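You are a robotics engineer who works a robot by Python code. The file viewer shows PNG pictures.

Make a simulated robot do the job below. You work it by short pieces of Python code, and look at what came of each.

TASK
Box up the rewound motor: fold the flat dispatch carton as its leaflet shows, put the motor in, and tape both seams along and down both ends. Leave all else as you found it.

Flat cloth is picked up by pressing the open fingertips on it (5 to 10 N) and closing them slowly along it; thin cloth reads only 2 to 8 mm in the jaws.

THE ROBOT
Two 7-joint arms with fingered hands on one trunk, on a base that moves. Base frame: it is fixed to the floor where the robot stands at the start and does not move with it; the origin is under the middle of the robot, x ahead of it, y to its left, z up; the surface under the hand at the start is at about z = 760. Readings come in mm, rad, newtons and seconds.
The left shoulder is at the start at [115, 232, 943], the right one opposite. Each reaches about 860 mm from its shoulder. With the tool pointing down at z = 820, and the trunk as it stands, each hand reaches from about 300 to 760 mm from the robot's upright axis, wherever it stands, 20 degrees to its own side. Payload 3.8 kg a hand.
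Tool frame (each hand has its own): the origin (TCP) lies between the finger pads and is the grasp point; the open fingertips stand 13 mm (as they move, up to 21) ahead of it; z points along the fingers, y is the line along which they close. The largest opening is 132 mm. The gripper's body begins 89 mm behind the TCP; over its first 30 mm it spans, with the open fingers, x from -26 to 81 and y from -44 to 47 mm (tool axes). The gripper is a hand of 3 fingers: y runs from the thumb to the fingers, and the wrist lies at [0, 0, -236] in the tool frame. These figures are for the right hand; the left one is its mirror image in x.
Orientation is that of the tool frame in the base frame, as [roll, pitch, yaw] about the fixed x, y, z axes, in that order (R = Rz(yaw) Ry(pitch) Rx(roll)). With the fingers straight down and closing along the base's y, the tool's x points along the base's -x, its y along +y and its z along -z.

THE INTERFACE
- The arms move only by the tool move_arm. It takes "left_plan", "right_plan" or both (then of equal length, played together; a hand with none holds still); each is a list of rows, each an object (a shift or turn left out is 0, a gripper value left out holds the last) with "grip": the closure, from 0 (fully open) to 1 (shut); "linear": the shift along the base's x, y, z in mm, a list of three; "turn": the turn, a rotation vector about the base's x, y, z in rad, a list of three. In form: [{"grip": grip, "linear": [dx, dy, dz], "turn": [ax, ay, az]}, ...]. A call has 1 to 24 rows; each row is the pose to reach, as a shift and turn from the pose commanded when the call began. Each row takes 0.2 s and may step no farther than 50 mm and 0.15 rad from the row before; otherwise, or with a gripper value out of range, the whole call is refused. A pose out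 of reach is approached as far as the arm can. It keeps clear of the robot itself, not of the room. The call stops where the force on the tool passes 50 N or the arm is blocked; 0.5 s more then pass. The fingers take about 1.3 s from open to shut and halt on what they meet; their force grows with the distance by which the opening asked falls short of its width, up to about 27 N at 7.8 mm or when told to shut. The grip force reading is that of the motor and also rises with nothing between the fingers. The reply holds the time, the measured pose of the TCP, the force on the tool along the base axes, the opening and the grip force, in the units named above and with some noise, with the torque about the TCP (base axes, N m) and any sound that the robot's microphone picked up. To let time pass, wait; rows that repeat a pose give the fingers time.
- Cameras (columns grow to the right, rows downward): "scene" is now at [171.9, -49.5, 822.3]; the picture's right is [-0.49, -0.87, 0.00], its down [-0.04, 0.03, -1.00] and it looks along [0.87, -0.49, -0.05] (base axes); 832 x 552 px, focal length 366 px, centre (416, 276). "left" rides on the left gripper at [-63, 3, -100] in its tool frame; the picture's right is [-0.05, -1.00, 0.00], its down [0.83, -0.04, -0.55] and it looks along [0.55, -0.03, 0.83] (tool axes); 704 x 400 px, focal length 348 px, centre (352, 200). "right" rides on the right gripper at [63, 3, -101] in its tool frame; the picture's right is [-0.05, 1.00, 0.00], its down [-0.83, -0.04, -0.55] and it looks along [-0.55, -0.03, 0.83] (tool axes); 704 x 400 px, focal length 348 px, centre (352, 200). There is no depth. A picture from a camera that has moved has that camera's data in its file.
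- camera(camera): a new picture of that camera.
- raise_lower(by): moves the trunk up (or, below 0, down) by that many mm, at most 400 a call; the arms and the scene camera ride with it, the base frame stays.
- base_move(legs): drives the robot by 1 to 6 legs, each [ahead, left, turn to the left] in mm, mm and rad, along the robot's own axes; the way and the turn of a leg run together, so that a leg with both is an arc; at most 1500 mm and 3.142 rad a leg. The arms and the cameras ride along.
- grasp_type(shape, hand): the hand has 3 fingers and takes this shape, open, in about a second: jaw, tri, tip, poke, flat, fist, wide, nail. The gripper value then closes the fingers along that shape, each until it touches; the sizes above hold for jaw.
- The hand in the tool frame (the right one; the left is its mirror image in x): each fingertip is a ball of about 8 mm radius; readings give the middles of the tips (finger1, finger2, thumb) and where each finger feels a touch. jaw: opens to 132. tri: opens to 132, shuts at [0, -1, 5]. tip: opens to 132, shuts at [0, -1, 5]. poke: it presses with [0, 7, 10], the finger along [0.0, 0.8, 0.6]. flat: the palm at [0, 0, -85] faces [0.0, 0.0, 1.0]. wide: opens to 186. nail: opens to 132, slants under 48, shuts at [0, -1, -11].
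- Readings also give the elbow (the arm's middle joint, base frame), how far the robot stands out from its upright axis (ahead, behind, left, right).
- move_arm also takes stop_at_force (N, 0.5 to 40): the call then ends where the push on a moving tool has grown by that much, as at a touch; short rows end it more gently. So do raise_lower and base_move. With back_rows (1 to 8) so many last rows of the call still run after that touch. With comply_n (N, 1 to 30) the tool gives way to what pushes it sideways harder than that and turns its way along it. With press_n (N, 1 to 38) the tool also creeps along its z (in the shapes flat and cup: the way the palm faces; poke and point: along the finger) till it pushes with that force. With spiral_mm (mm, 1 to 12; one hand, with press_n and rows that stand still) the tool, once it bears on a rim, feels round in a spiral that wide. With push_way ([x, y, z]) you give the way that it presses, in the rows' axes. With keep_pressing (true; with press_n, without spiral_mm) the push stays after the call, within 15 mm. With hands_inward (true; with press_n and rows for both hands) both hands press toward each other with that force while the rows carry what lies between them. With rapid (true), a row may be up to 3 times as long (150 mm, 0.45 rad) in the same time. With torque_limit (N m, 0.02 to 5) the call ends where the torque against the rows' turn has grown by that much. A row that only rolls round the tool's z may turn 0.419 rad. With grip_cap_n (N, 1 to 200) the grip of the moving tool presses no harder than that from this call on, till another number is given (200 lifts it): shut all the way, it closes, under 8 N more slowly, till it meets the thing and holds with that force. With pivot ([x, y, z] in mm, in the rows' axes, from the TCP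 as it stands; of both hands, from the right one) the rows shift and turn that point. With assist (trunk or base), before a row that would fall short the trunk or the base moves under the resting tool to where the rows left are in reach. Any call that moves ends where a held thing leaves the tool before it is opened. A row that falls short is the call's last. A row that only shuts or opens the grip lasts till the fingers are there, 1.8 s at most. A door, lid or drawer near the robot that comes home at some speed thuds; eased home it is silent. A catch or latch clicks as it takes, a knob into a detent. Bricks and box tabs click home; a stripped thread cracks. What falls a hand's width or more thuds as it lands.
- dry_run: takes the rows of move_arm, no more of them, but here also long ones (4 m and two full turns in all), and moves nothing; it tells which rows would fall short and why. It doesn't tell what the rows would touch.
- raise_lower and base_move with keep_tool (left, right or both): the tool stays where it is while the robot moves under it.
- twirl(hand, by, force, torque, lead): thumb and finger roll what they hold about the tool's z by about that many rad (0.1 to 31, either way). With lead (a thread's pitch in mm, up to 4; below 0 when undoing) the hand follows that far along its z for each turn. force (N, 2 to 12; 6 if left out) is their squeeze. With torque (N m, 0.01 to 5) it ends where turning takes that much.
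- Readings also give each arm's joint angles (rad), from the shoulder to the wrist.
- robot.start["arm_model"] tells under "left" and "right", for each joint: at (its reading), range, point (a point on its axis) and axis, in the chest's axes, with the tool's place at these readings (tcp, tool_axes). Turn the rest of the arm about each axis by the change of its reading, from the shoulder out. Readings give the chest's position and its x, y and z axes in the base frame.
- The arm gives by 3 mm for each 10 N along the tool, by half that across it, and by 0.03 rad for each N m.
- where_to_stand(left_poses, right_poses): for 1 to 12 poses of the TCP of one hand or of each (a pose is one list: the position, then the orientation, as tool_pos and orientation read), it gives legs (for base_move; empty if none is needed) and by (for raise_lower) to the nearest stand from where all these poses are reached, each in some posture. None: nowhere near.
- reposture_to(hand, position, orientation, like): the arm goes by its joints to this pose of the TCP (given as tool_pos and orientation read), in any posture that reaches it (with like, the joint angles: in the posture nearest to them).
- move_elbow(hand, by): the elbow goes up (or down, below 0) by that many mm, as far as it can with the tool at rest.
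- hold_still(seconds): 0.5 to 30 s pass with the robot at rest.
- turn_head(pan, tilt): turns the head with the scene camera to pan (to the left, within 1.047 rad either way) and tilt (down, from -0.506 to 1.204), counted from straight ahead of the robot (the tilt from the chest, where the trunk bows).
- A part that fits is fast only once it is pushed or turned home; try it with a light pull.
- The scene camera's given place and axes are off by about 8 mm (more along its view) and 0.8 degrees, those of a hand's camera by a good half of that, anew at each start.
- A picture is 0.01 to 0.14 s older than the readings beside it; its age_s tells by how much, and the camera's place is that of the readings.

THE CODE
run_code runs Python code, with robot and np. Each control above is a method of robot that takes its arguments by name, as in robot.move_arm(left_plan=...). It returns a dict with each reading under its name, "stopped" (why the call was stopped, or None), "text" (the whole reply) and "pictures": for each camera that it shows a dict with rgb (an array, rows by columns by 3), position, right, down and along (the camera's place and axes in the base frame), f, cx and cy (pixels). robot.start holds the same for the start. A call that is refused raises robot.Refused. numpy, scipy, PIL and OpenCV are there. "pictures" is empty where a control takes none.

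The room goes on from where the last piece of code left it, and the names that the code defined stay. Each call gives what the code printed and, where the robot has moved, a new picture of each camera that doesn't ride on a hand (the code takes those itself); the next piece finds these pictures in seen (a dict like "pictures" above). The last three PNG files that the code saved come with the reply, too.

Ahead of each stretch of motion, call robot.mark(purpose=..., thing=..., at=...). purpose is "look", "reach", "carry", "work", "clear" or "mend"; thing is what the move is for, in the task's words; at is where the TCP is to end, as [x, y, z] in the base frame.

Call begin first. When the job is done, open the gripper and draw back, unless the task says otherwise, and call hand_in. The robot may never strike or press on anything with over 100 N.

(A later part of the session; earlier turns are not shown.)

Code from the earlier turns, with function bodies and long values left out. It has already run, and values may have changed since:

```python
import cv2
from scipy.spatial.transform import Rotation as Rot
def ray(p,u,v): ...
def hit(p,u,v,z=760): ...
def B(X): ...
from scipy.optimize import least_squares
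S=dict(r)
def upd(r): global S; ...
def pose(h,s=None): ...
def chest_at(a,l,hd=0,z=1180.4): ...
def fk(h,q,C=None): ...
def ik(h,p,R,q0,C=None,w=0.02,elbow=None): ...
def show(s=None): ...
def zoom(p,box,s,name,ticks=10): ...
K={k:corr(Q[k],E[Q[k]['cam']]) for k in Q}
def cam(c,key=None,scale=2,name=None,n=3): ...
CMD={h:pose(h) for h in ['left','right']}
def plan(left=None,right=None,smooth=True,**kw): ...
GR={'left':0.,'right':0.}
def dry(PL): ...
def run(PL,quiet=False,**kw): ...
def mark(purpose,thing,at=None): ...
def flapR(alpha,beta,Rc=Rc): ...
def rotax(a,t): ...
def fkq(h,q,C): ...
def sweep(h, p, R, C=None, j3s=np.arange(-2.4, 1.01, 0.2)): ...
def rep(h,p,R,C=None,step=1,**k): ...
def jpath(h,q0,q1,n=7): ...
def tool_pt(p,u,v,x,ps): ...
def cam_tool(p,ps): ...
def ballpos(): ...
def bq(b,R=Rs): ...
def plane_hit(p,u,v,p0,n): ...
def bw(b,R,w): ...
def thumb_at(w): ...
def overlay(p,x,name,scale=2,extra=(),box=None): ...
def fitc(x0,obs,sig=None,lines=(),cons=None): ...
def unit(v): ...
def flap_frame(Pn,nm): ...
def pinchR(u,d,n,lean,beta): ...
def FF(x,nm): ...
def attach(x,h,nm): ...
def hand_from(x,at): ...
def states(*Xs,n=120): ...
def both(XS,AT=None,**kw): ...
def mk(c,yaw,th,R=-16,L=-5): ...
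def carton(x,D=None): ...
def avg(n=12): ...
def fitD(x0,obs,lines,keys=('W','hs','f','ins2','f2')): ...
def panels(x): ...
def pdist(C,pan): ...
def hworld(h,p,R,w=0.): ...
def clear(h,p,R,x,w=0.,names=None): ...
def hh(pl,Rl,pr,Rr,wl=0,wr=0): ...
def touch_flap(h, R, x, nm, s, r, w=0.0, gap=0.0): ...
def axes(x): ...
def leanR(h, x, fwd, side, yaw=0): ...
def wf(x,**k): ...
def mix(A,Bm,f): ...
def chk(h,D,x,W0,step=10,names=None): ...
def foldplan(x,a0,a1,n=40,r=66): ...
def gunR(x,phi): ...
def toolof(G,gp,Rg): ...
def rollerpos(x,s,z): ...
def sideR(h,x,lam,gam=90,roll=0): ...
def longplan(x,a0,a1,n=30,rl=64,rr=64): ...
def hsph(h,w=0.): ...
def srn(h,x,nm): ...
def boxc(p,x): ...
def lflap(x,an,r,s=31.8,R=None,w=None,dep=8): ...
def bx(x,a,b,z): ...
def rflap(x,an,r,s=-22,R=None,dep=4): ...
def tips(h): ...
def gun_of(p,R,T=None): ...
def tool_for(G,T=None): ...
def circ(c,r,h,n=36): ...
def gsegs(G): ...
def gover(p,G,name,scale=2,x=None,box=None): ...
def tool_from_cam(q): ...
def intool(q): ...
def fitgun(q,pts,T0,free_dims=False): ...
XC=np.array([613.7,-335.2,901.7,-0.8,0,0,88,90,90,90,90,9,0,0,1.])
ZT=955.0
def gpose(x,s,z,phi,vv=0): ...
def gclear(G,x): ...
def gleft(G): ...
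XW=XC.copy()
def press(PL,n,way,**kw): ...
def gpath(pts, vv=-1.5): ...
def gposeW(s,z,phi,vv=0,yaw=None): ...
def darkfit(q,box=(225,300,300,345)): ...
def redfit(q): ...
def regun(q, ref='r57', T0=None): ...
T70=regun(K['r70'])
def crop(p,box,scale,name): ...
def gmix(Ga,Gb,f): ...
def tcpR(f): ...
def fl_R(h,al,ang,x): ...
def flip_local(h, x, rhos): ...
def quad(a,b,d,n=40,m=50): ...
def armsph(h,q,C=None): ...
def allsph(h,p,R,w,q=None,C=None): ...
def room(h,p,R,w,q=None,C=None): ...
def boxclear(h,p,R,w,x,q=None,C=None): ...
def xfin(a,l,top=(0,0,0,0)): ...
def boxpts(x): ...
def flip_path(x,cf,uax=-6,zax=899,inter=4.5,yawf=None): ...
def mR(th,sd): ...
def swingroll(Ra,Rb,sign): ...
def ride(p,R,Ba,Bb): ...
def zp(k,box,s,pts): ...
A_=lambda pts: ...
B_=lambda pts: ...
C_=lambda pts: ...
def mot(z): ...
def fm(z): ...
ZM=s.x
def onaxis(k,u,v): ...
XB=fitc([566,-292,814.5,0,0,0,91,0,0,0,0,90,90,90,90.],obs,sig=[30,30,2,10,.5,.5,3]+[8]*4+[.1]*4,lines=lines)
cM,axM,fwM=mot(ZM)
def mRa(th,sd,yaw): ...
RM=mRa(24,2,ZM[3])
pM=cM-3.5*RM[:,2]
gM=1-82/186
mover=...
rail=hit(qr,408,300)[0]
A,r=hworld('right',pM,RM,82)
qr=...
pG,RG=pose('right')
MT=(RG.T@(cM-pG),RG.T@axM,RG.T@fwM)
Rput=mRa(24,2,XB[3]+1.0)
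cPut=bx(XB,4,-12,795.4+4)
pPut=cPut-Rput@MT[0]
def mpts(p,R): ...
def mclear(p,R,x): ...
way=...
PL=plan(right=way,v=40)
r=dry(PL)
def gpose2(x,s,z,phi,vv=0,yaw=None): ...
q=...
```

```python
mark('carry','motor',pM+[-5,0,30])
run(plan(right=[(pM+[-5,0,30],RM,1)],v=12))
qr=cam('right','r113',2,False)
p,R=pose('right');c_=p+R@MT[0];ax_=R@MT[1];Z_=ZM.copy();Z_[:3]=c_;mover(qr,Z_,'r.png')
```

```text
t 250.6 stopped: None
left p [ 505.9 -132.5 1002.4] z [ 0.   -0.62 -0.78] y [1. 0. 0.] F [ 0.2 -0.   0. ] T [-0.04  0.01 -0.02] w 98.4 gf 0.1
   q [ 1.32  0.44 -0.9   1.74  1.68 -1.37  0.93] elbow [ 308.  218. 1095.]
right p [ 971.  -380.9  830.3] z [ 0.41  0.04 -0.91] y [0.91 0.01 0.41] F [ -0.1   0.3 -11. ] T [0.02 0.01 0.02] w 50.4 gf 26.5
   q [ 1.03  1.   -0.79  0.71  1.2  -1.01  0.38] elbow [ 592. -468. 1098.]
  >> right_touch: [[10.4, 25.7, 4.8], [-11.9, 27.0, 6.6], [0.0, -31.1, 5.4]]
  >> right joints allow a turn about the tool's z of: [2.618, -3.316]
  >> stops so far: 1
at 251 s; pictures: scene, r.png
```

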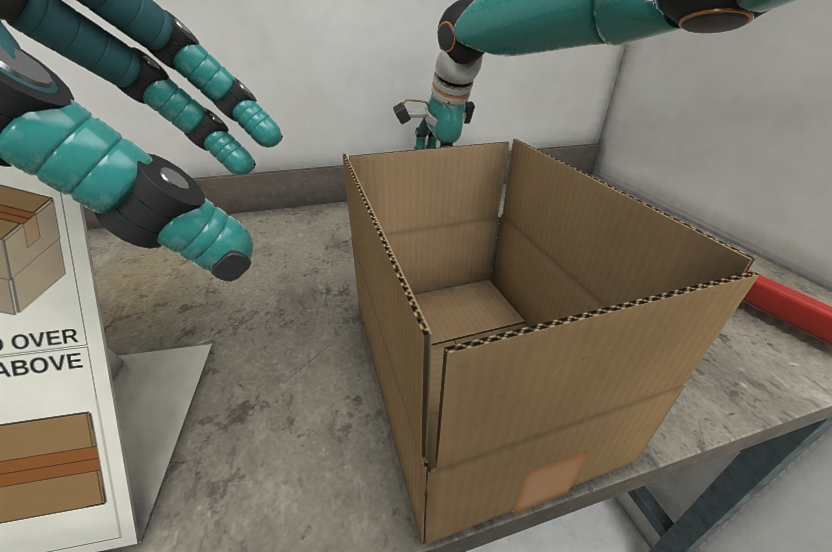

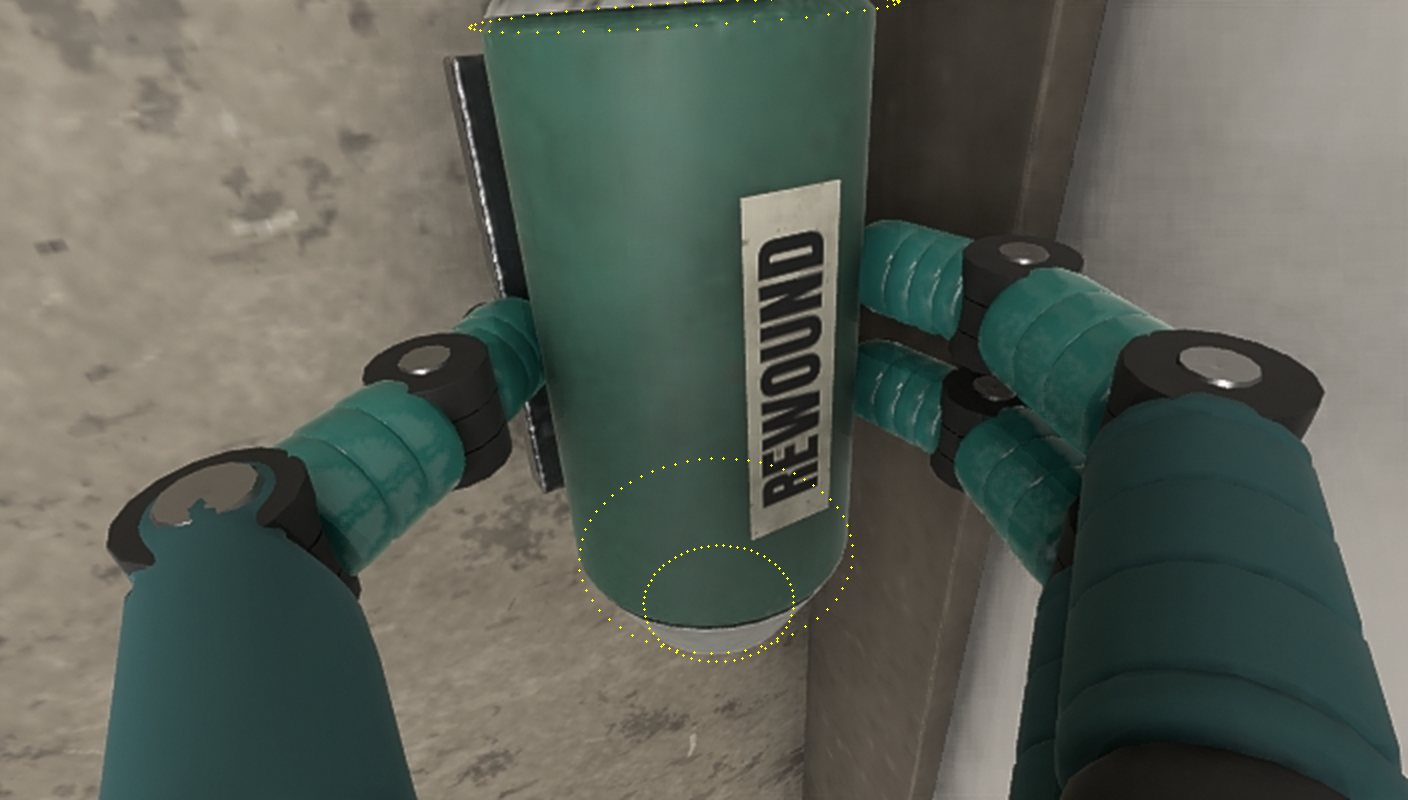

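```python
def silh(q,rows):
    im=q['rgb'].astype(float);g=im[:,:,1]-im[:,:,0];o=[]
    return g
def seat(q,sil,rim):
    qi=intool(q)
    def f(z):
        c=z[:3];ax=unit(np.array([1,z[3]/100,z[4]/100]));o=[]
        for u,v in sil: oo,d=ray(qi,u/2,v/2);n=unit(np.cross(d,ax));o.append(abs((oo-c)@n)-ZM[4])
        for u,v,sg in rim:
            oo,d=ray(qi,u/2,v/2);e=oo-c;e2=e-ax*(e@ax);d2=d-ax*(d@ax);a=d2@d2;b=e2@d2;t=(-b-np.sqrt(max(b*b-a*(e2@e2-ZM[4]**2),0)))/a;o.append(0.5*((e+t*d)@ax-sg*ZM[5]))
        return np.array(o)
    s=least_squares(f,[0,0,4,0,3]);print('seat',s.x.round(1),s.fun.round(1));return s.x
def edges(q,rows):
    im=q['rgb'].astype(float);g=im[:,:,1]-im[:,:,0];o=[]
    for v in rows:
        gg=g[v-1:v+2].mean(0);m=np.where(gg[215:470]>7)[0]+215
        l,r=m.min(),m.max()
        o+=[(2*(l-0.0),2*v+1),(2*(r+1.0),2*v+1)]
    return o
for k,rim in (('r112',[(700,21,1),(720,643,-1)]),('r113',[(680,9,1),(718,628,-1)])):
    e=edges(K[k],[30,60,90,258]);print(e);seat(K[k],e,rim)
p,R=pose('right');print(((np.array(tips('right'))-p)@R).round(1))
```

```text
[(np.float64(482.0), 61), (np.float64(894.0), 61), (np.float64(492.0), 121), (np.float64(888.0), 121), (np.float64(506.0), 181), (np.float64(882.0), 181), (np.float64(574.0), 517), (np.float64(850.0), 517)]
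seat [ 0.8 -1.7  4.3  0.8  1.8] [-0.   0.1  0.2  0.  -0.1 -0.1 -0.4 -0.4  0.3 -0.3]
[(np.float64(484.0), 61), (np.float64(872.0), 61), (np.float64(494.0), 121), (np.float64(868.0), 121), (np.float64(506.0), 181), (np.float64(866.0), 181), (np.float64(572.0), 517), (np.float64(846.0), 517)]
seat [ 0.7 -2.9  8.5 -0.3  6.6] [-0.1 -0.   0.1 -0.1  0.1  0.1 -0.  -0.   0.  -0. ]
[[ 11.6  31.2   4.5]
 [-11.6  32.3   4.9]
 [ -0.1 -36.2   4. ]]
at 251 s; pictures: none, as the robot has not moved
```

```python
def rimfind(q,col,v0,v1):
    im=q['rgb'].astype(float);g=(im[:,col-2:col+3,1]-im[:,col-2:col+3,0]).mean(1);m=np.where(g[v0:v1]>9)[0]+v0;return m.min(),m.max()
def seatnow(key):
    q=cam('right',key,2,'r.png');a,b=rimfind(q,355,0,345);e=edges(q,[30,60,90,250])
    return seat(q,e,[(710,2*(b+1),-1)]+([(710,2*a-6,1)] if a>3 else []))
seatnow('r114')
mark('look','motor')
upd(robot.hold_still(seconds=1.0));show()
seatnow('r115')
```

```text
seat [16.8 -5.8 -4.4 18.  91.6] [ 2.3 -0.1 -0.3  0.1 -3.1 -0.2  0.8 -0.  -0. ]
t 251.6 stopped: None
left p [ 505.9 -132.6 1002.1] z [ 0.   -0.62 -0.78] y [1. 0. 0.] F [-0.4 -0.   0. ] T [-0.01 -0.03  0.  ] w 98.4 gf 0.0
   q [ 1.32  0.44 -0.9   1.74  1.68 -1.37  0.93] elbow [ 307.  217. 1098.]
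right p [ 971.1 -380.5  829.8] z [ 0.41  0.04 -0.91] y [0.91 0.01 0.41] F [  0.5   0.4 -11. ] T [-0.06  0.01  0.  ] w 50.4 gf 26.7
   q [ 1.03  1.   -0.79  0.7   1.2  -1.01  0.38] elbow [ 592. -468. 1098.]
  >> left_mean force: [-0.12, 0.06, -0.12]
  >> right_mean force: [-0.07, -0.03, -10.58]
  >> right_touch: [[11.4, 25.5, 4.3], [-11.3, 27.2, 6.1], [0.0, -31.7, 5.4]]
  >> stops so far: 1
seat [16.9 -5.8 -4.5 18.  91.5] [ 2.3 -0.2 -0.3  0.  -3.1 -0.   0.8 -0.1 -0. ]
at 252 s; pictures: scene, r.png
```

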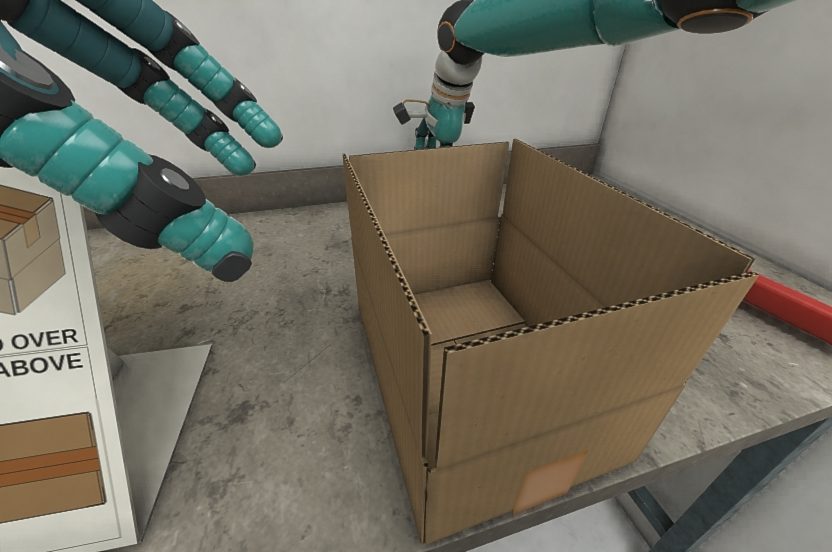

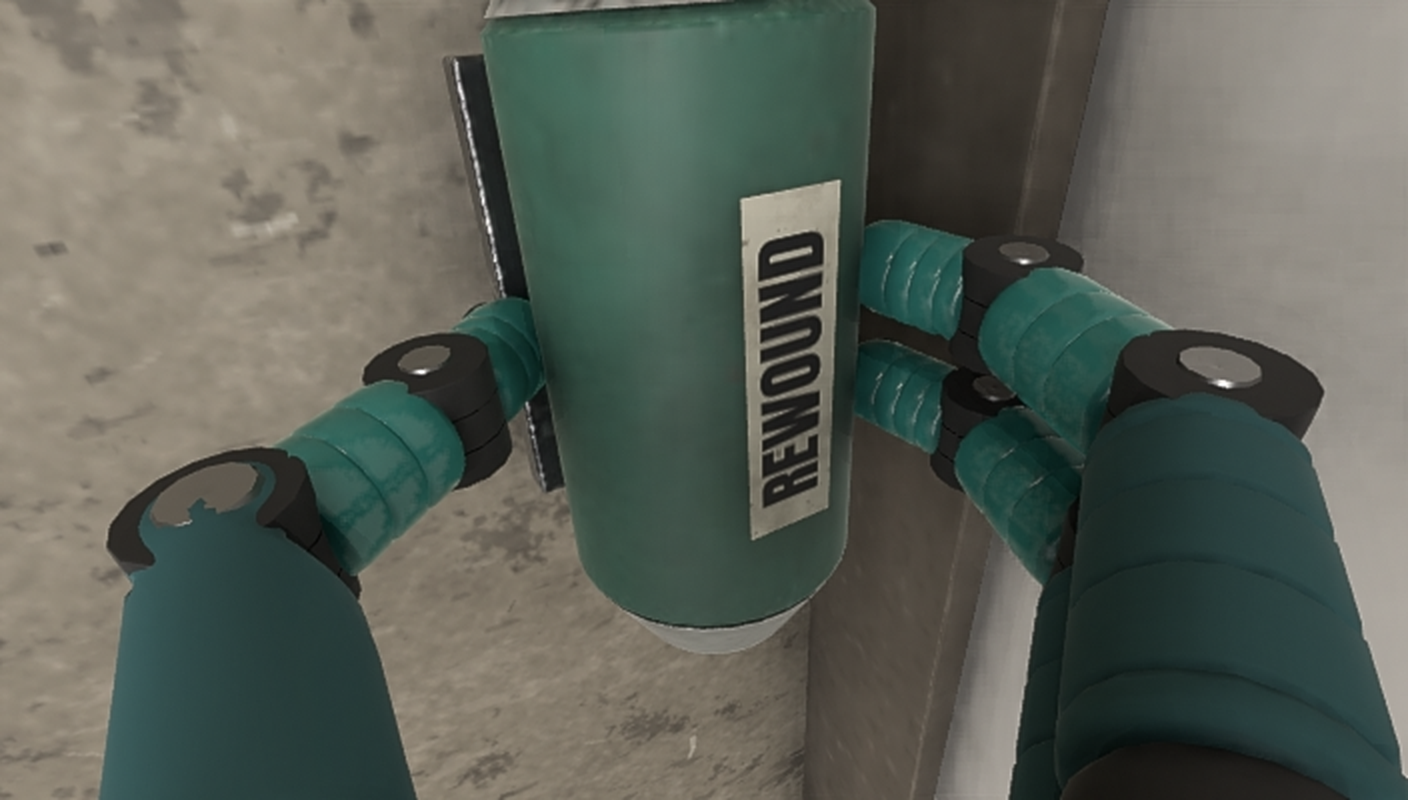

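```python
def dimg(a,b,box=(360,80,430,280)):
    f=lambda k:cv2.cvtColor(K[k]['rgb'][box[1]:box[3],box[0]:box[2]],cv2.COLOR_RGB2GRAY).astype(np.float32)
    return np.round(cv2.phaseCorrelate(f(a),f(b))[0],2)
print(dimg('r113','r115'))
def seatnow(key):
    q=cam('right',key,2,'r.png');a,b=rimfind(q,355,0,345);e=edges(q,[30,60,90,262])
    return seat(q,e,[(710,2*(b+1),-1)]+([(710,2*a-8,1)] if a>3 else []))
way=[(np.array([945,-375,895.]),RM,1),(np.array([850,-350,990.]),Rput,1),(np.array([725,-318,1026.]),Rput,1)]
PL=plan(right=way,v=28);print(len(PL['right']),[mclear(p,R,XB)[1] for p,R,g in PL['right']])
mark('carry','motor',way[-1][0]);run(PL)
z_=seatnow('r116');print(dimg('r113','r116'))
```

```text
[-0.    0.14]
14 [237.2, 229.8, 218.3, 203.9, 187.0, 168.3, 148.6, 126.2, 102.3, 78.7, 57.4, 40.6, 34.7, 34.5]
t 252.9 stopped: stopped in row 5 (right hand): the held thing left the tool; the commanded pose is now the measured one
left p [ 504.4 -133.8 1000.4] z [ 0.   -0.62 -0.78] y [1. 0. 0.] F [-1.  -0.2 -0.1] T [ 0.01 -0.03 -0.01] w 98.4 gf 0.1
   q [ 1.32  0.44 -0.9   1.73  1.68 -1.37  0.93] elbow [ 304.  218. 1098.]
right p [ 944.7 -374.3  902.2] z [ 0.41  0.04 -0.91] y [0.91 0.01 0.41] F [-0.9  0.9 -0.1] T [ 0.01 -0.01  0.03] w 9.2 gf 0.1
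   q [ 1.01  1.19 -0.81  1.06  1.21 -1.14  0.58] elbow [ 576. -518. 1134.]
  >> right joints allow a turn about the tool's z of: [2.443, -3.491]
  >> stops so far: 1
  >> stopped in row 5 (right hand): the held thing left the tool; the commanded pose is now the measured one
seat [  4.3  -4.5  22.7  -8.7 415.8] [  0.1  -4.   -2.8  -4.1 -10.2  -4.6   4.5   2.6  -3.9   3.9]
[-33.22  42.98]
at 253 s; pictures: scene, r.png
```

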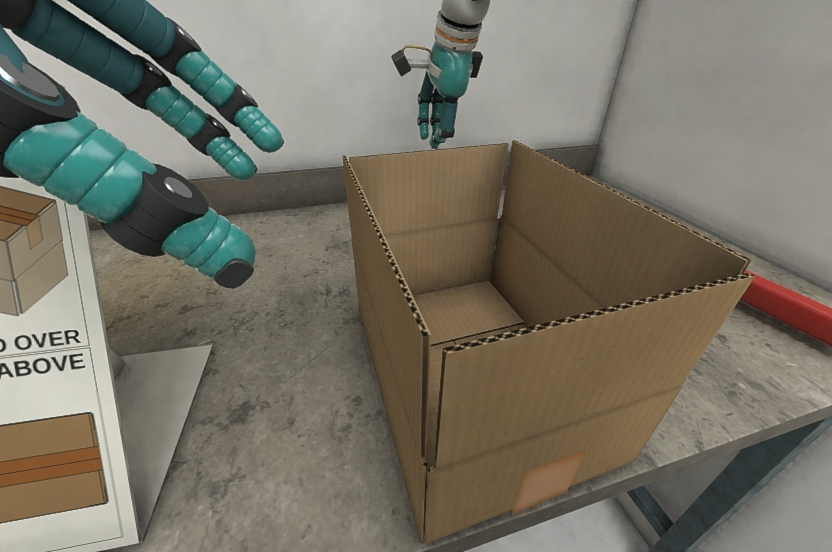

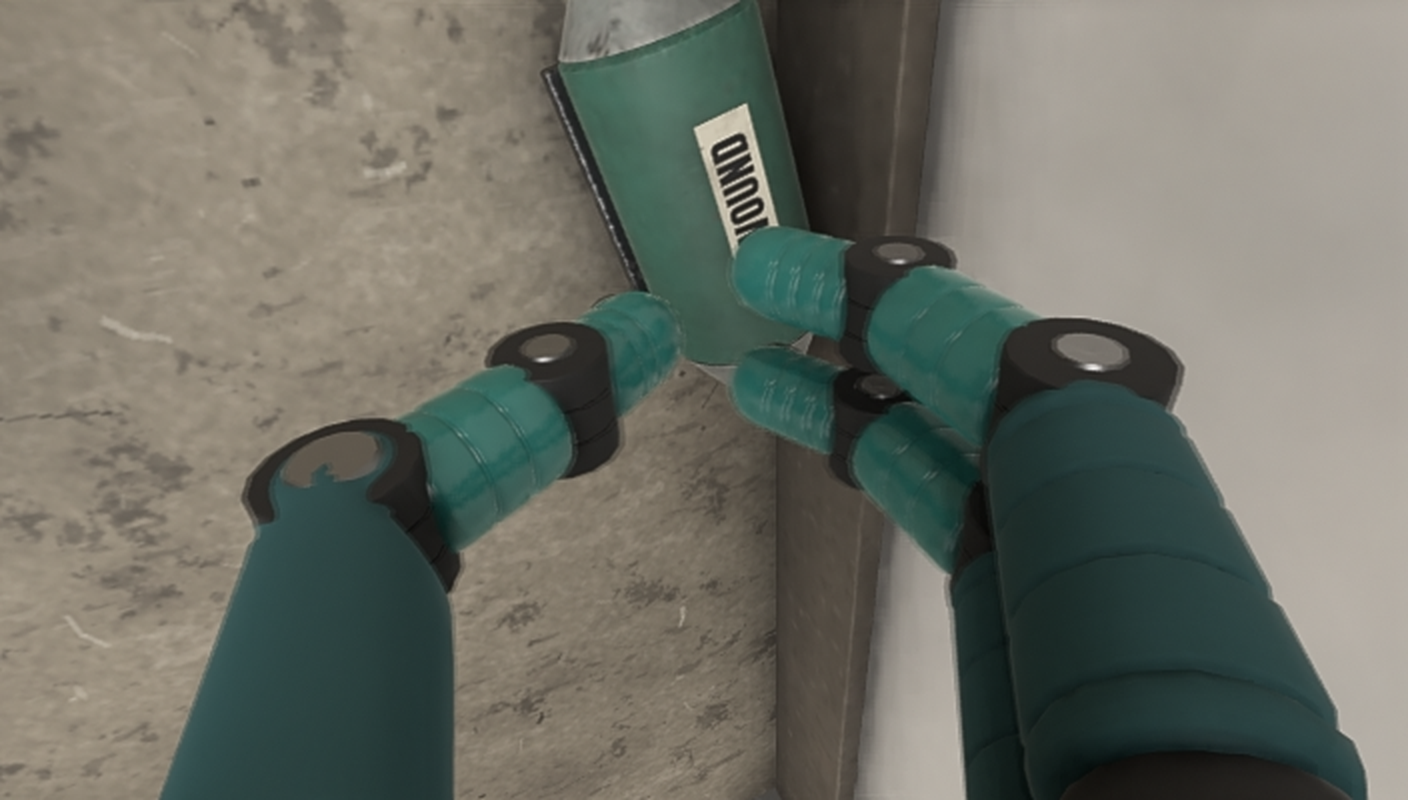

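```python
qr=cam('right','r117',2,False);zoom(qr,(260,0,420,200),6,'a.png');show()
```

```text
t 252.9 stopped: stopped in row 5 (right hand): the held thing left the tool; the commanded pose is now the measured one
left p [ 504.4 -133.8 1000.4] z [ 0.   -0.62 -0.78] y [1. 0. 0.] F [-1.  -0.2 -0.1] T [ 0.01 -0.03 -0.01] w 98.4 gf 0.1
   q [ 1.32  0.44 -0.9   1.73  1.68 -1.37  0.93] elbow [ 304.  218. 1098.]
right p [ 944.7 -374.3  902.2] z [ 0.41  0.04 -0.91] y [0.91 0.01 0.41] F [-0.9  0.9 -0.1] T [ 0.01 -0.01  0.03] w 9.2 gf 0.1
   q [ 1.01  1.19 -0.81  1.06  1.21 -1.14  0.58] elbow [ 576. -518. 1134.]
  >> right joints allow a turn about the tool's z of: [2.443, -3.491]
  >> stops so far: 1
  >> stopped in row 5 (right hand): the held thing left the tool; the commanded pose is now the measured one
at 253 s; pictures: a.png
```

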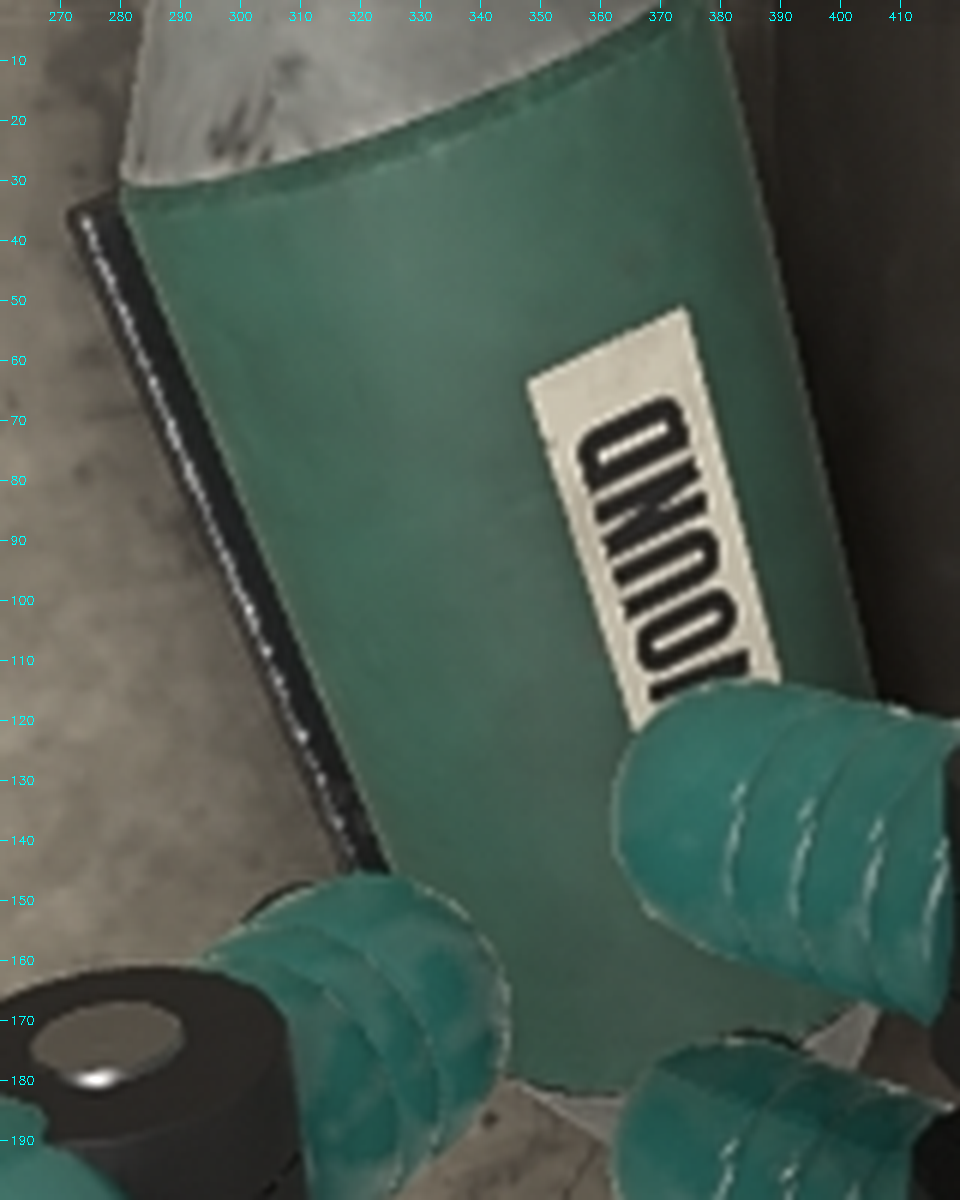

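```python
def fitmot(k,sil,rimL,rimR,z0,footL=(),freez=False):
    def f(y):
        z=ZM.copy();z[[0,1,3]]=y[:3];z[2]=y[3];c,ax,fw=mot(z);o=[(y[3]-z0[2])*(0.1 if freez else 1)]
        for u,v in sil: oo,d=ray(K[k],u,v);n=unit(np.cross(d,ax));o.append(abs((oo-c)@n)-z[4])
        for L,sg in ((rimL,1),(rimR,-1)):
            for u,v in L:
                oo,d=ray(K[k],u,v);e=oo-c;e2=e-ax*(e@ax);d2=d-ax*(d@ax);a=d2@d2;b=e2@d2;t=(-b-np.sqrt(max(b*b-a*(e2@e2-z[4]**2),0)))/a;o.append((e+t*d)@ax-sg*z[5])
        return np.array(o)
    s=least_squares(f,[z0[0],z0[1],z0[3],z0[2]]);z=ZM.copy();z[[0,1,3,2]]=s.x;print(z.round(1),s.fun.round(1));return z
Z6=lambda pts:[(260+x/6,y/6) for x,y in pts]
ZM2=fitmot('r117',Z6([(124,212),(255,540),(388,868),(717,20),(795,340),(875,690)]),Z6([(240,177),(400,128),(580,55)]),Z6([(600,1094),(825,1020)]),ZM)
cM,axM,fwM=mot(ZM2)
for am in (880,895,905,915):
    for th in (3,6):
        R=mRa(th,1,2);q,e=ik('right',np.array([am,-375,788.]),R,np.array([1.1,.9,-0.8,.6,1.2,-1.,.3]));print(am,th,q.round(2),round(e,1),boxclear('right',np.array([am,-375,788.]),R,64,XB,q))
```

```text
[ 989.9 -379.2  794.8   16.6   28.9   49.5   44.2   27.9] [-0.6 -0.3  0.   0.2 -0.2  0.1  0.  -0.3 -0.3 -0.5  0.3  0.8]
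880 3 [ 1.01  0.97 -0.83  0.7   1.34 -1.31  0.35] 0.0 ('Rt', 63)
880 6 [ 0.97  1.02 -0.86  0.83  1.34 -1.25  0.42] 0.0 ('Rt', 65)
895 3 [ 1.09  0.88 -0.8   0.47  1.3  -1.31  0.22] 0.0 ('Rt', 64)
895 6 [ 1.03  0.96 -0.85  0.66  1.33 -1.25  0.33] 0.0 ('Rt', 63)
905 3 [ 1.21  0.79 -1.05  0.19  1.52 -1.25  0.07] 2.3 ('Rt', 69)
905 6 [ 1.07  0.89 -0.8   0.51  1.28 -1.26  0.24] 0.0 ('Rt', 63)
915 3 [ 1.21  0.79 -1.02  0.19  1.49 -1.23  0.07] 8.7 ('Rt', 70)
915 6 [ 1.2   0.79 -0.99  0.19  1.47 -1.2   0.07] 1.0 ('Rt', 68)
at 253 s; pictures: none, as the robot has not moved
```

```python
for k,base,topf in (('r117',[(388.5,10),(388,250),(388.5,390)],[(455,10),(440,180),(412,390)]),('r111',[(419,10),(408,300),(405.5,390)],[(511,10),(497,120),(456,390)]),('r113',[(404,390),(405,320)],[(533,10),(470,330),(457,390)])):
    print(k,[hit(K[k],*e).round(1).tolist() for e in base])
    o=[]
    for e in topf: oo,d=ray(K[k],*e);o.append((oo+d*(1041-oo[0])/d[0]).round(1).tolist())
    print('   top',o)
```

```text
r117 [[1034.4, -336.2, 760.0], [1037.3, -551.3, 760.0], [1041.9, -806.8, 760.0]]
   top [[1041.0, -334.7, 822.9], [1041.0, -440.5, 825.2], [1041.0, -720.6, 814.2]]
r111 [[1036.4, -342.2, 760.0], [1041.3, -584.7, 760.0], [1045.6, -738.4, 760.0]]
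   top [[1041.0, -340.6, 825.1], [1041.0, -389.0, 828.4], [1041.0, -614.1, 836.9]]
r113 [[1045.5, -681.9, 760.0], [1041.7, -572.7, 760.0]]
   top [[1041.0, -336.7, 828.3], [1041.0, -504.1, 830.0], [1041.0, -568.0, 829.6]]
at 253 s; pictures: none, as the robot has not moved
```

```python
Rd=mRa(26,1,ZM2[3]);pd=cM+13*axM-5.5*Rd[:,2]-4.5*Rd[:,1];pd[2]+=0.6;gd=1-74/186
A,r=hworld('right',pd,Rd,74);lo=A[:,2]<835;print((A[lo,0]+r[lo]).max(),(A[:,2]-r).min())
p1,R1=CMD['right'];GR['right']=gd
way=[(pd-48*Rd[:,2],Rd,gd),(pd-20*Rd[:,2],Rd,gd),(pd,Rd,gd)]
PL=plan(right=way,v=15);print(len(PL['right']))
r=dry(PL)
if 'every row' in r['text']:
    mark('mend','motor',pd)
    run({'right':PL['right'][:5]},quiet=True);print(S['right_gripper_width'],pose('right')[0].round(1))
    qr=cam('right','r118',2,False);mover(qr,ZM2,'r.png')
```

```text
1033.48364319681 763.3446653165998
9
DRY 9 rows: every row is in reach
right fingertips at the last pose, as now bent (base frame): [[798.0, -681.0, 798.0], [795.0, -705.0, 797.0], [778.0, -691.0, 789.0]]
74.1 [ 961.2 -375.2  839. ]
at 255 s; pictures: scene, r.png
```

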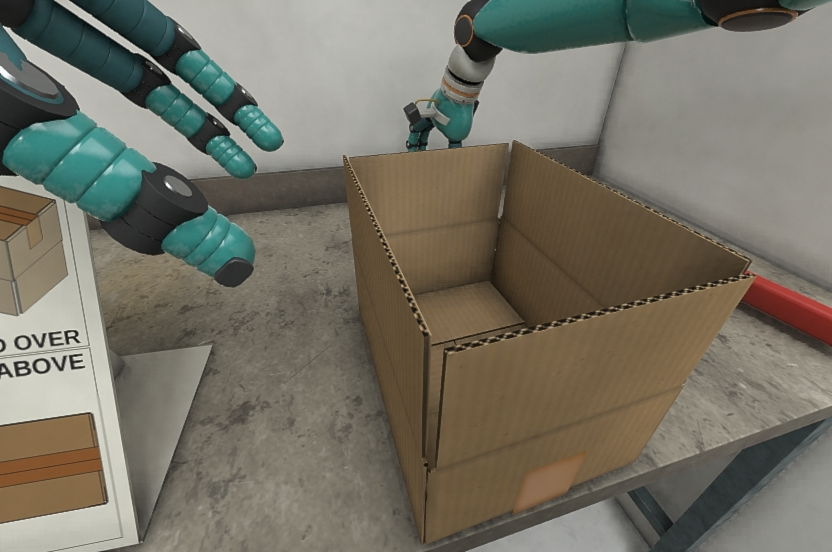

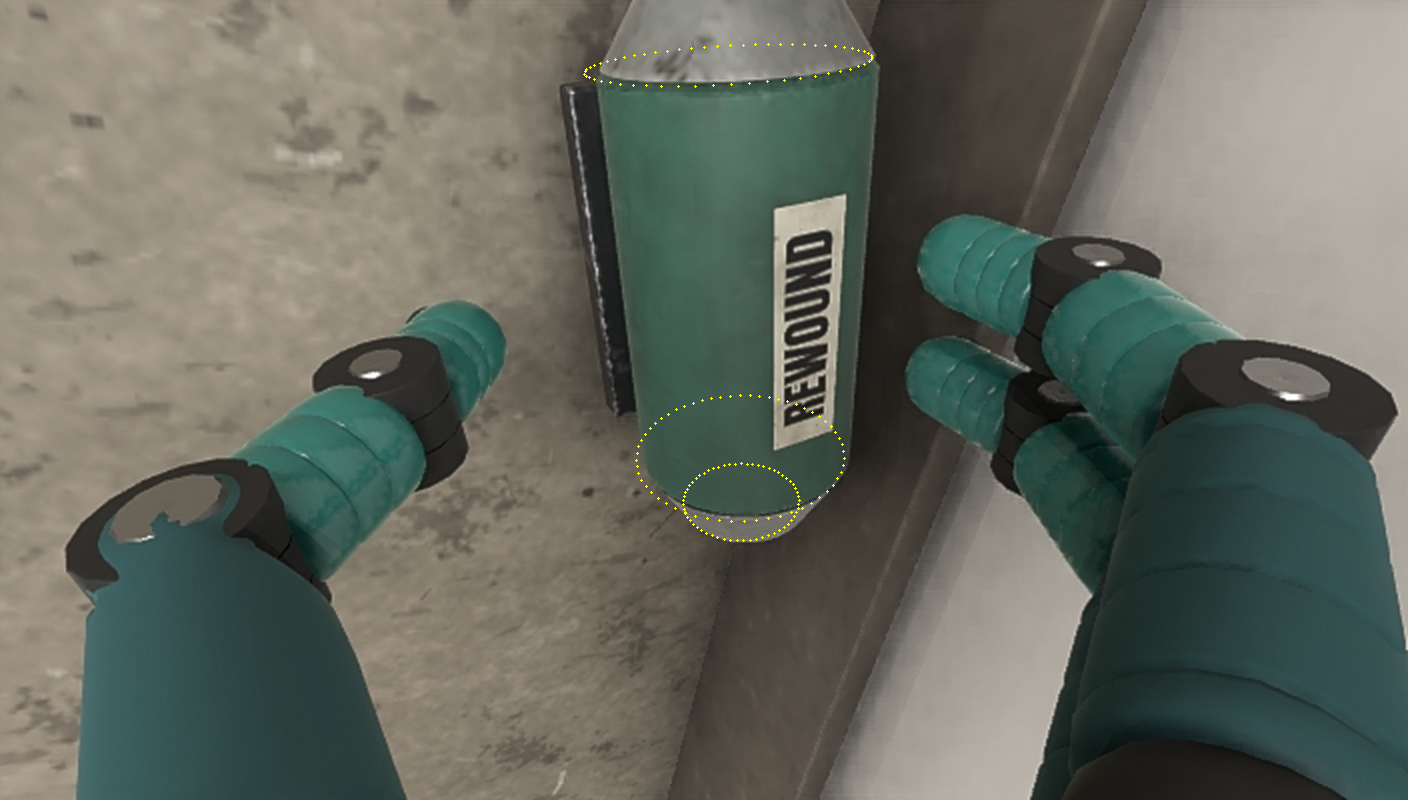

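```python
pd=pd+1.0*Rd[:,1];cM=cM+1.4*fwM
mark('mend','motor',pd)
r=run(plan(right=[(pd,Rd,gd)],v=9),stop_at_force=6)
if not r['stopped']:
    run({'right':[(pd,Rd,1)]},quiet=True);print(S['right_gripper_width'],S['right_finger_force'],S.get('right_touch'),B(S['right_force']).round(1))
    cT=np.array([892,-372,795.4]);Q=Rot.from_euler('z',1.5-ZM2[3],degrees=True).as_matrix();cg=cM-5*fwM
    pe=cT+Q@(pd-cg);pe[2]=pd[2];Re=Q@Rd
    mark('mend','motor',pe)
    run(plan(right=[(pe,Re,1)],v=18))
    qr=cam('right','r119',2,False);Z_=ZM.copy();Z_[:4]=[*cT,1.5];mover(qr,Z_,'r.png')
```

```text
t 256.9 stopped: None
left p [ 503.1 -134.  1001.9] z [ 0.   -0.62 -0.78] y [1. 0. 0.] F [ 0.7  0.3 -0.7] T [-0.02 -0.02 -0.02] w 98.4 gf 0.0
   q [ 1.32  0.44 -0.9   1.73  1.68 -1.37  0.93] elbow [ 304.  218. 1098.]
right p [ 980.  -368.7  797. ] z [ 0.41  0.14 -0.9 ] y [0.86 0.26 0.44] F [-0.2 -0.3 -0.1] T [ 0.03 -0.02 -0.01] w 74.1 gf 0.0
   q [ 1.09  0.84 -0.74  0.33  1.36 -0.89 -0.2 ] elbow [ 595. -416. 1088.]
  >> right joints allow a turn about the tool's z of: [3.316, -2.793]
  >> stops so far: 1
51.6 27.2 [[11.6, 35.3, 5.9], [-11.3, 35.7, 6.4], [-0.5, -22.2, 4.3]] [-0.9  0.5  1.4]
t 260.8 stopped: None
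left p [ 503.1 -134.2 1001.8] z [ 0.   -0.62 -0.78] y [1. 0. 0.] F [-0.4 -0.  -0.6] T [0.03 0.01 0.  ] w 98.4 gf 0.1
   q [ 1.32  0.44 -0.9   1.73  1.68 -1.37  0.93] elbow [ 304.  218. 1098.]
right p [ 890.2 -359.   797.4] z [ 0.44  0.03 -0.9 ] y [0.9  0.03 0.44] F [ 2.3 -1.   0.1] T [-0.05 -0.05  0.06] w 51.6 gf 26.8
   q [ 0.8   1.17 -0.86  1.29  1.02 -0.97  0.86] elbow [ 556. -539. 1095.]
  >> right_touch: [[10.6, 36.4, 5.6], [-12.1, 35.6, 5.1], [-0.8, -21.2, 4.6]]
  >> right joints allow a turn about the tool's z of: [4.014, -4.014]
  >> stops so far: 1
at 261 s; pictures: scene, r.png
```

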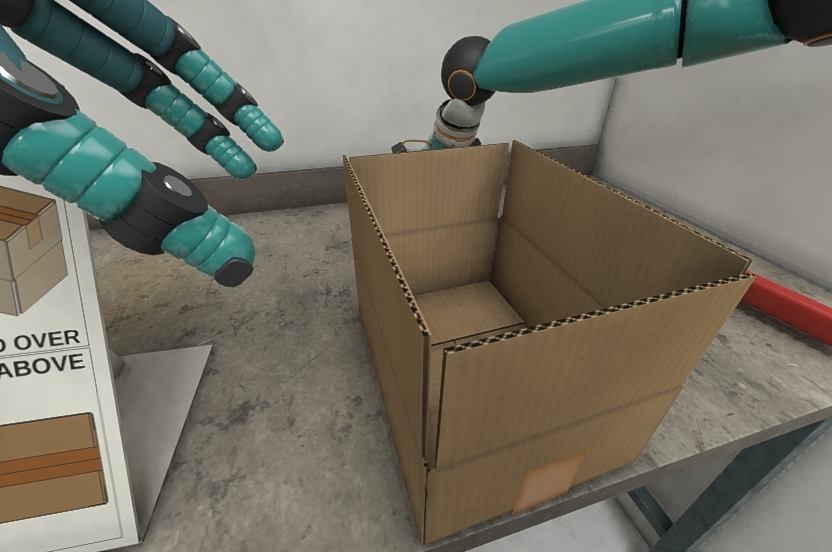

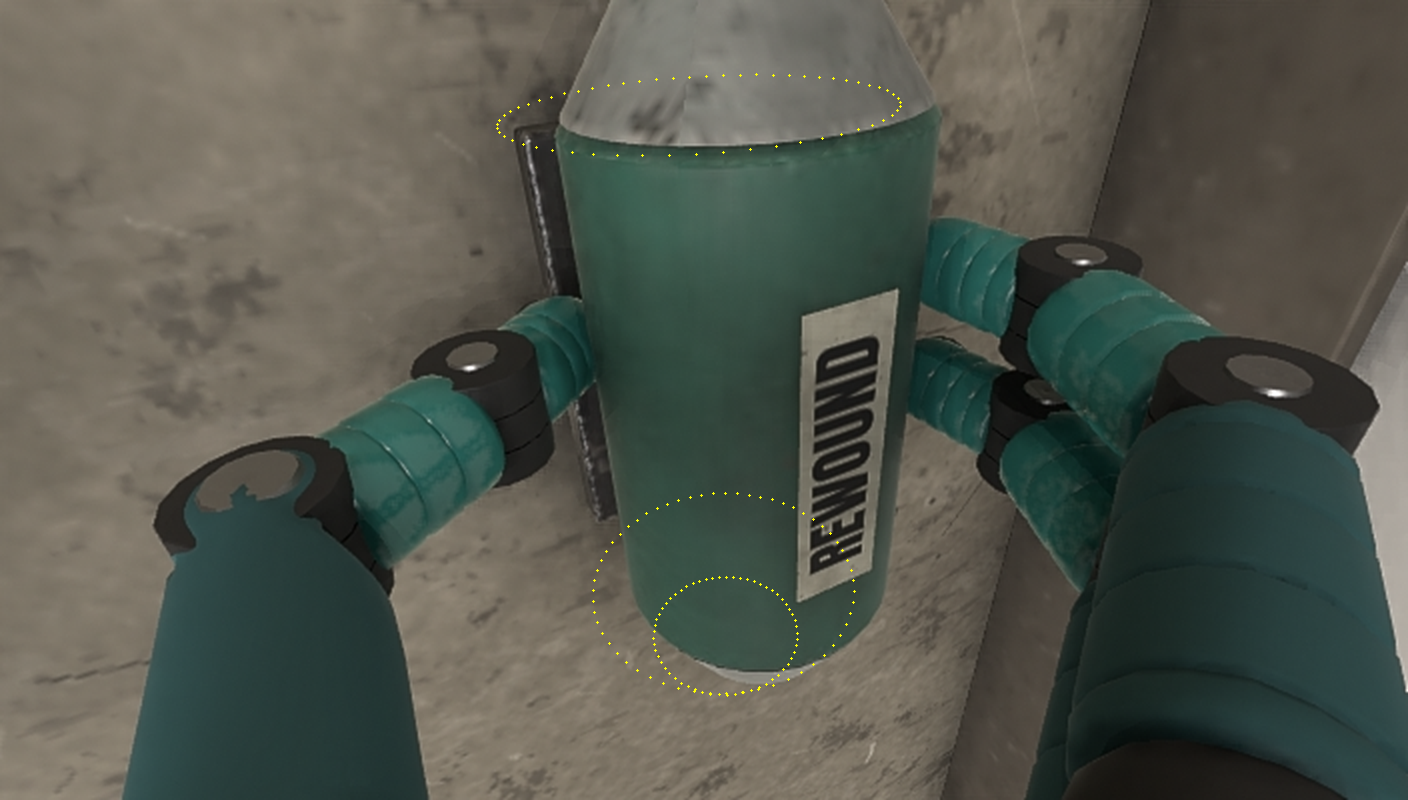

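```python
H=lambda pts:[(x/2,y/2) for x,y in pts]
print(edges(K['r119'],[75,95,270,285]))
ZM3=fitmot('r119',H([(559,150),(566,200),(624,530),(631,575),(938,130),(932,190),(900,460),(889,570)]),H([(640,144),(740,146),(860,131)]),H([(765,671),(700,658),(830,657)]),[900,-372,795.4,1.5])
cM,axM,fwM=mot(ZM3);cM[2]=795.2
Rg=mRa(5,1,ZM3[3]);pg=cM+2*axM+7.5*Rg[:,2]
q,e=ik('right',pg,Rg,np.array(S['right_joint angles']));print(q.round(2),e)
def mdist(A,c,ax,fw):
    d=A-c;s=d@ax;f=d@fw;z=d[:,2];cyl=np.hypot(np.hypot(f,z)-28.9,np.maximum(np.abs(s)-49.5,0))*np.sign(np.hypot(f,z)-28.9)
    ft=np.linalg.norm(np.c_[np.maximum(np.abs(s)-44,0),np.maximum(np.abs(f)-28,0),np.maximum(np.abs(z+32)-3.3,0)],axis=1);return cyl,ft
p1,R1=CMD['right'];go=1-82/186
way=[(cM+6*axM-1*mRa(16,1,ZM3[3])[:,2],mRa(16,1,ZM3[3]),go),(pg,Rg,1-74/186)]
GR['right']=go;PL=plan(right=way,v=10,w=0.09)
for p,R,g in [(p1,R1,go)]+PL['right']+[(pg,Rg,1-57/186)]:
    A,r=hworld('right',p,R,186*(1-g));cy,ft=mdist(A,cM,axM,fwM);print(p.round(1),round(186*(1-g)),(cy-r).min().round(1),(ft-r).min().round(1),(A[:,2]-r).min().round(1))
r=dry(PL)
```

```text
[(np.float64(556.0), 151), (np.float64(936.0), 151), (np.float64(564.0), 191), (np.float64(932.0), 191), (np.float64(624.0), 541), (np.float64(888.0), 541), (np.float64(630.0), 571), (np.float64(886.0), 571)]
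[ 900.8 -371.7  794.9    2.4   28.9   49.5   44.2   27.9] [-0.5 -0.3 -0.  -0.   0.2 -0.2 -0.1 -0.4 -0.2  0.1 -0.2 -0.1  0.   0.4 -0.3]
[ 1.08  0.88 -0.78  0.5   1.26 -1.29  0.24] 0.0016302299039242167
[ 889.7 -359.2  798.8] 82 3.8 17.4 762.0
[ 893.2 -361.   798.6] 82 6.5 15.4 763.4
[ 898.2 -363.8  797.5] 82 10.4 13.0 765.4
[ 900.5 -366.2  795.6] 81 11.5 13.0 767.4
[ 901.1 -368.1  792.4] 78 10.2 12.7 768.4
[ 901.3 -369.2  789.4] 75 9.6 12.3 768.1
[ 901.4 -369.5  787.7] 74 9.3 11.9 767.8
[ 901.4 -369.5  787.7] 57 1.2 4.9 768.6
DRY 6 rows: every row is in reach
right fingertips at the last pose, as now bent (base frame): [[755.0, -666.0, 786.0], [747.0, -689.0, 785.0], [687.0, -656.0, 780.0]]
at 261 s; pictures: scene
```

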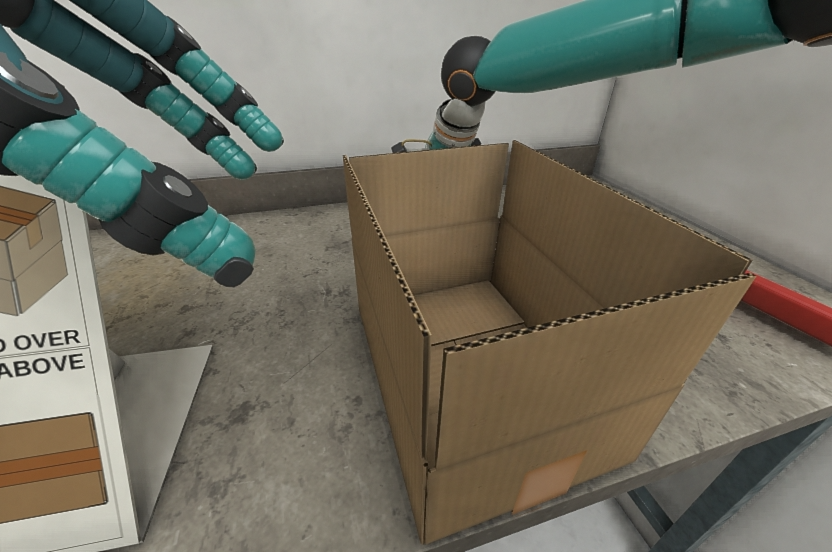

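```python
pg=cM+2*axM+8.7*Rg[:,2];way[-1]=(pg,Rg,1-74/186)
mark('mend','motor',pg)
run({'right':[(p1,R1,go)]},quiet=True);print(S['right_gripper_width'])
r=run(plan(right=way,v=10,w=0.09),quiet=True);print(r['stopped'],pose('right')[0].round(1),B(S['right_force']).round(1),S.get('right_touch'))
run({'right':[(pg,Rg,1)]})
qr=cam('right','r120',2,False);mover(qr,ZM3,'r.png')
p,R=pose('right');print(((np.array(tips('right'))-p)@R).round(1))
```

```text
86.3
None [ 901.5 -370.1  785.2] [-0.2 -0.4  1. ] None
t 265.4 stopped: None
left p [ 503.3 -134.4 1001.9] z [ 0.   -0.62 -0.78] y [1. 0. 0.] F [-0.3 -0.2 -0.7] T [-0.03 -0.03  0.04] w 98.4 gf 0.1
   q [ 1.32  0.44 -0.9   1.73  1.68 -1.37  0.93] elbow [ 304.  218. 1098.]
right p [ 900.2 -369.7  782.7] z [ 0.09  0.02 -1.  ] y [1.   0.04 0.09] F [-0.4  1.  -0.3] T [ 0.02  0.09 -0.03] w 46.3 gf 27.0
   q [ 1.09  0.89 -0.86  0.51  1.33 -1.25  0.24] elbow [ 593. -430. 1092.]
  >> left_mean force: [0.11, 0.25, -0.12]
  >> right_mean force: [-0.11, 0.0, -0.06]
  >> right_touch: [[12.5, 26.9, 2.1], [-10.6, 27.9, 2.0], [0.2, -27.0, -2.6]]
  >> right joints allow a turn about the tool's z of: [2.793, -3.142]
  >> stops so far: 1
[[ 11.3  31.2   4.7]
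 [-12.3  31.1   5.5]
 [ -0.  -29.9   3.3]]
at 265 s; pictures: scene, r.png
```

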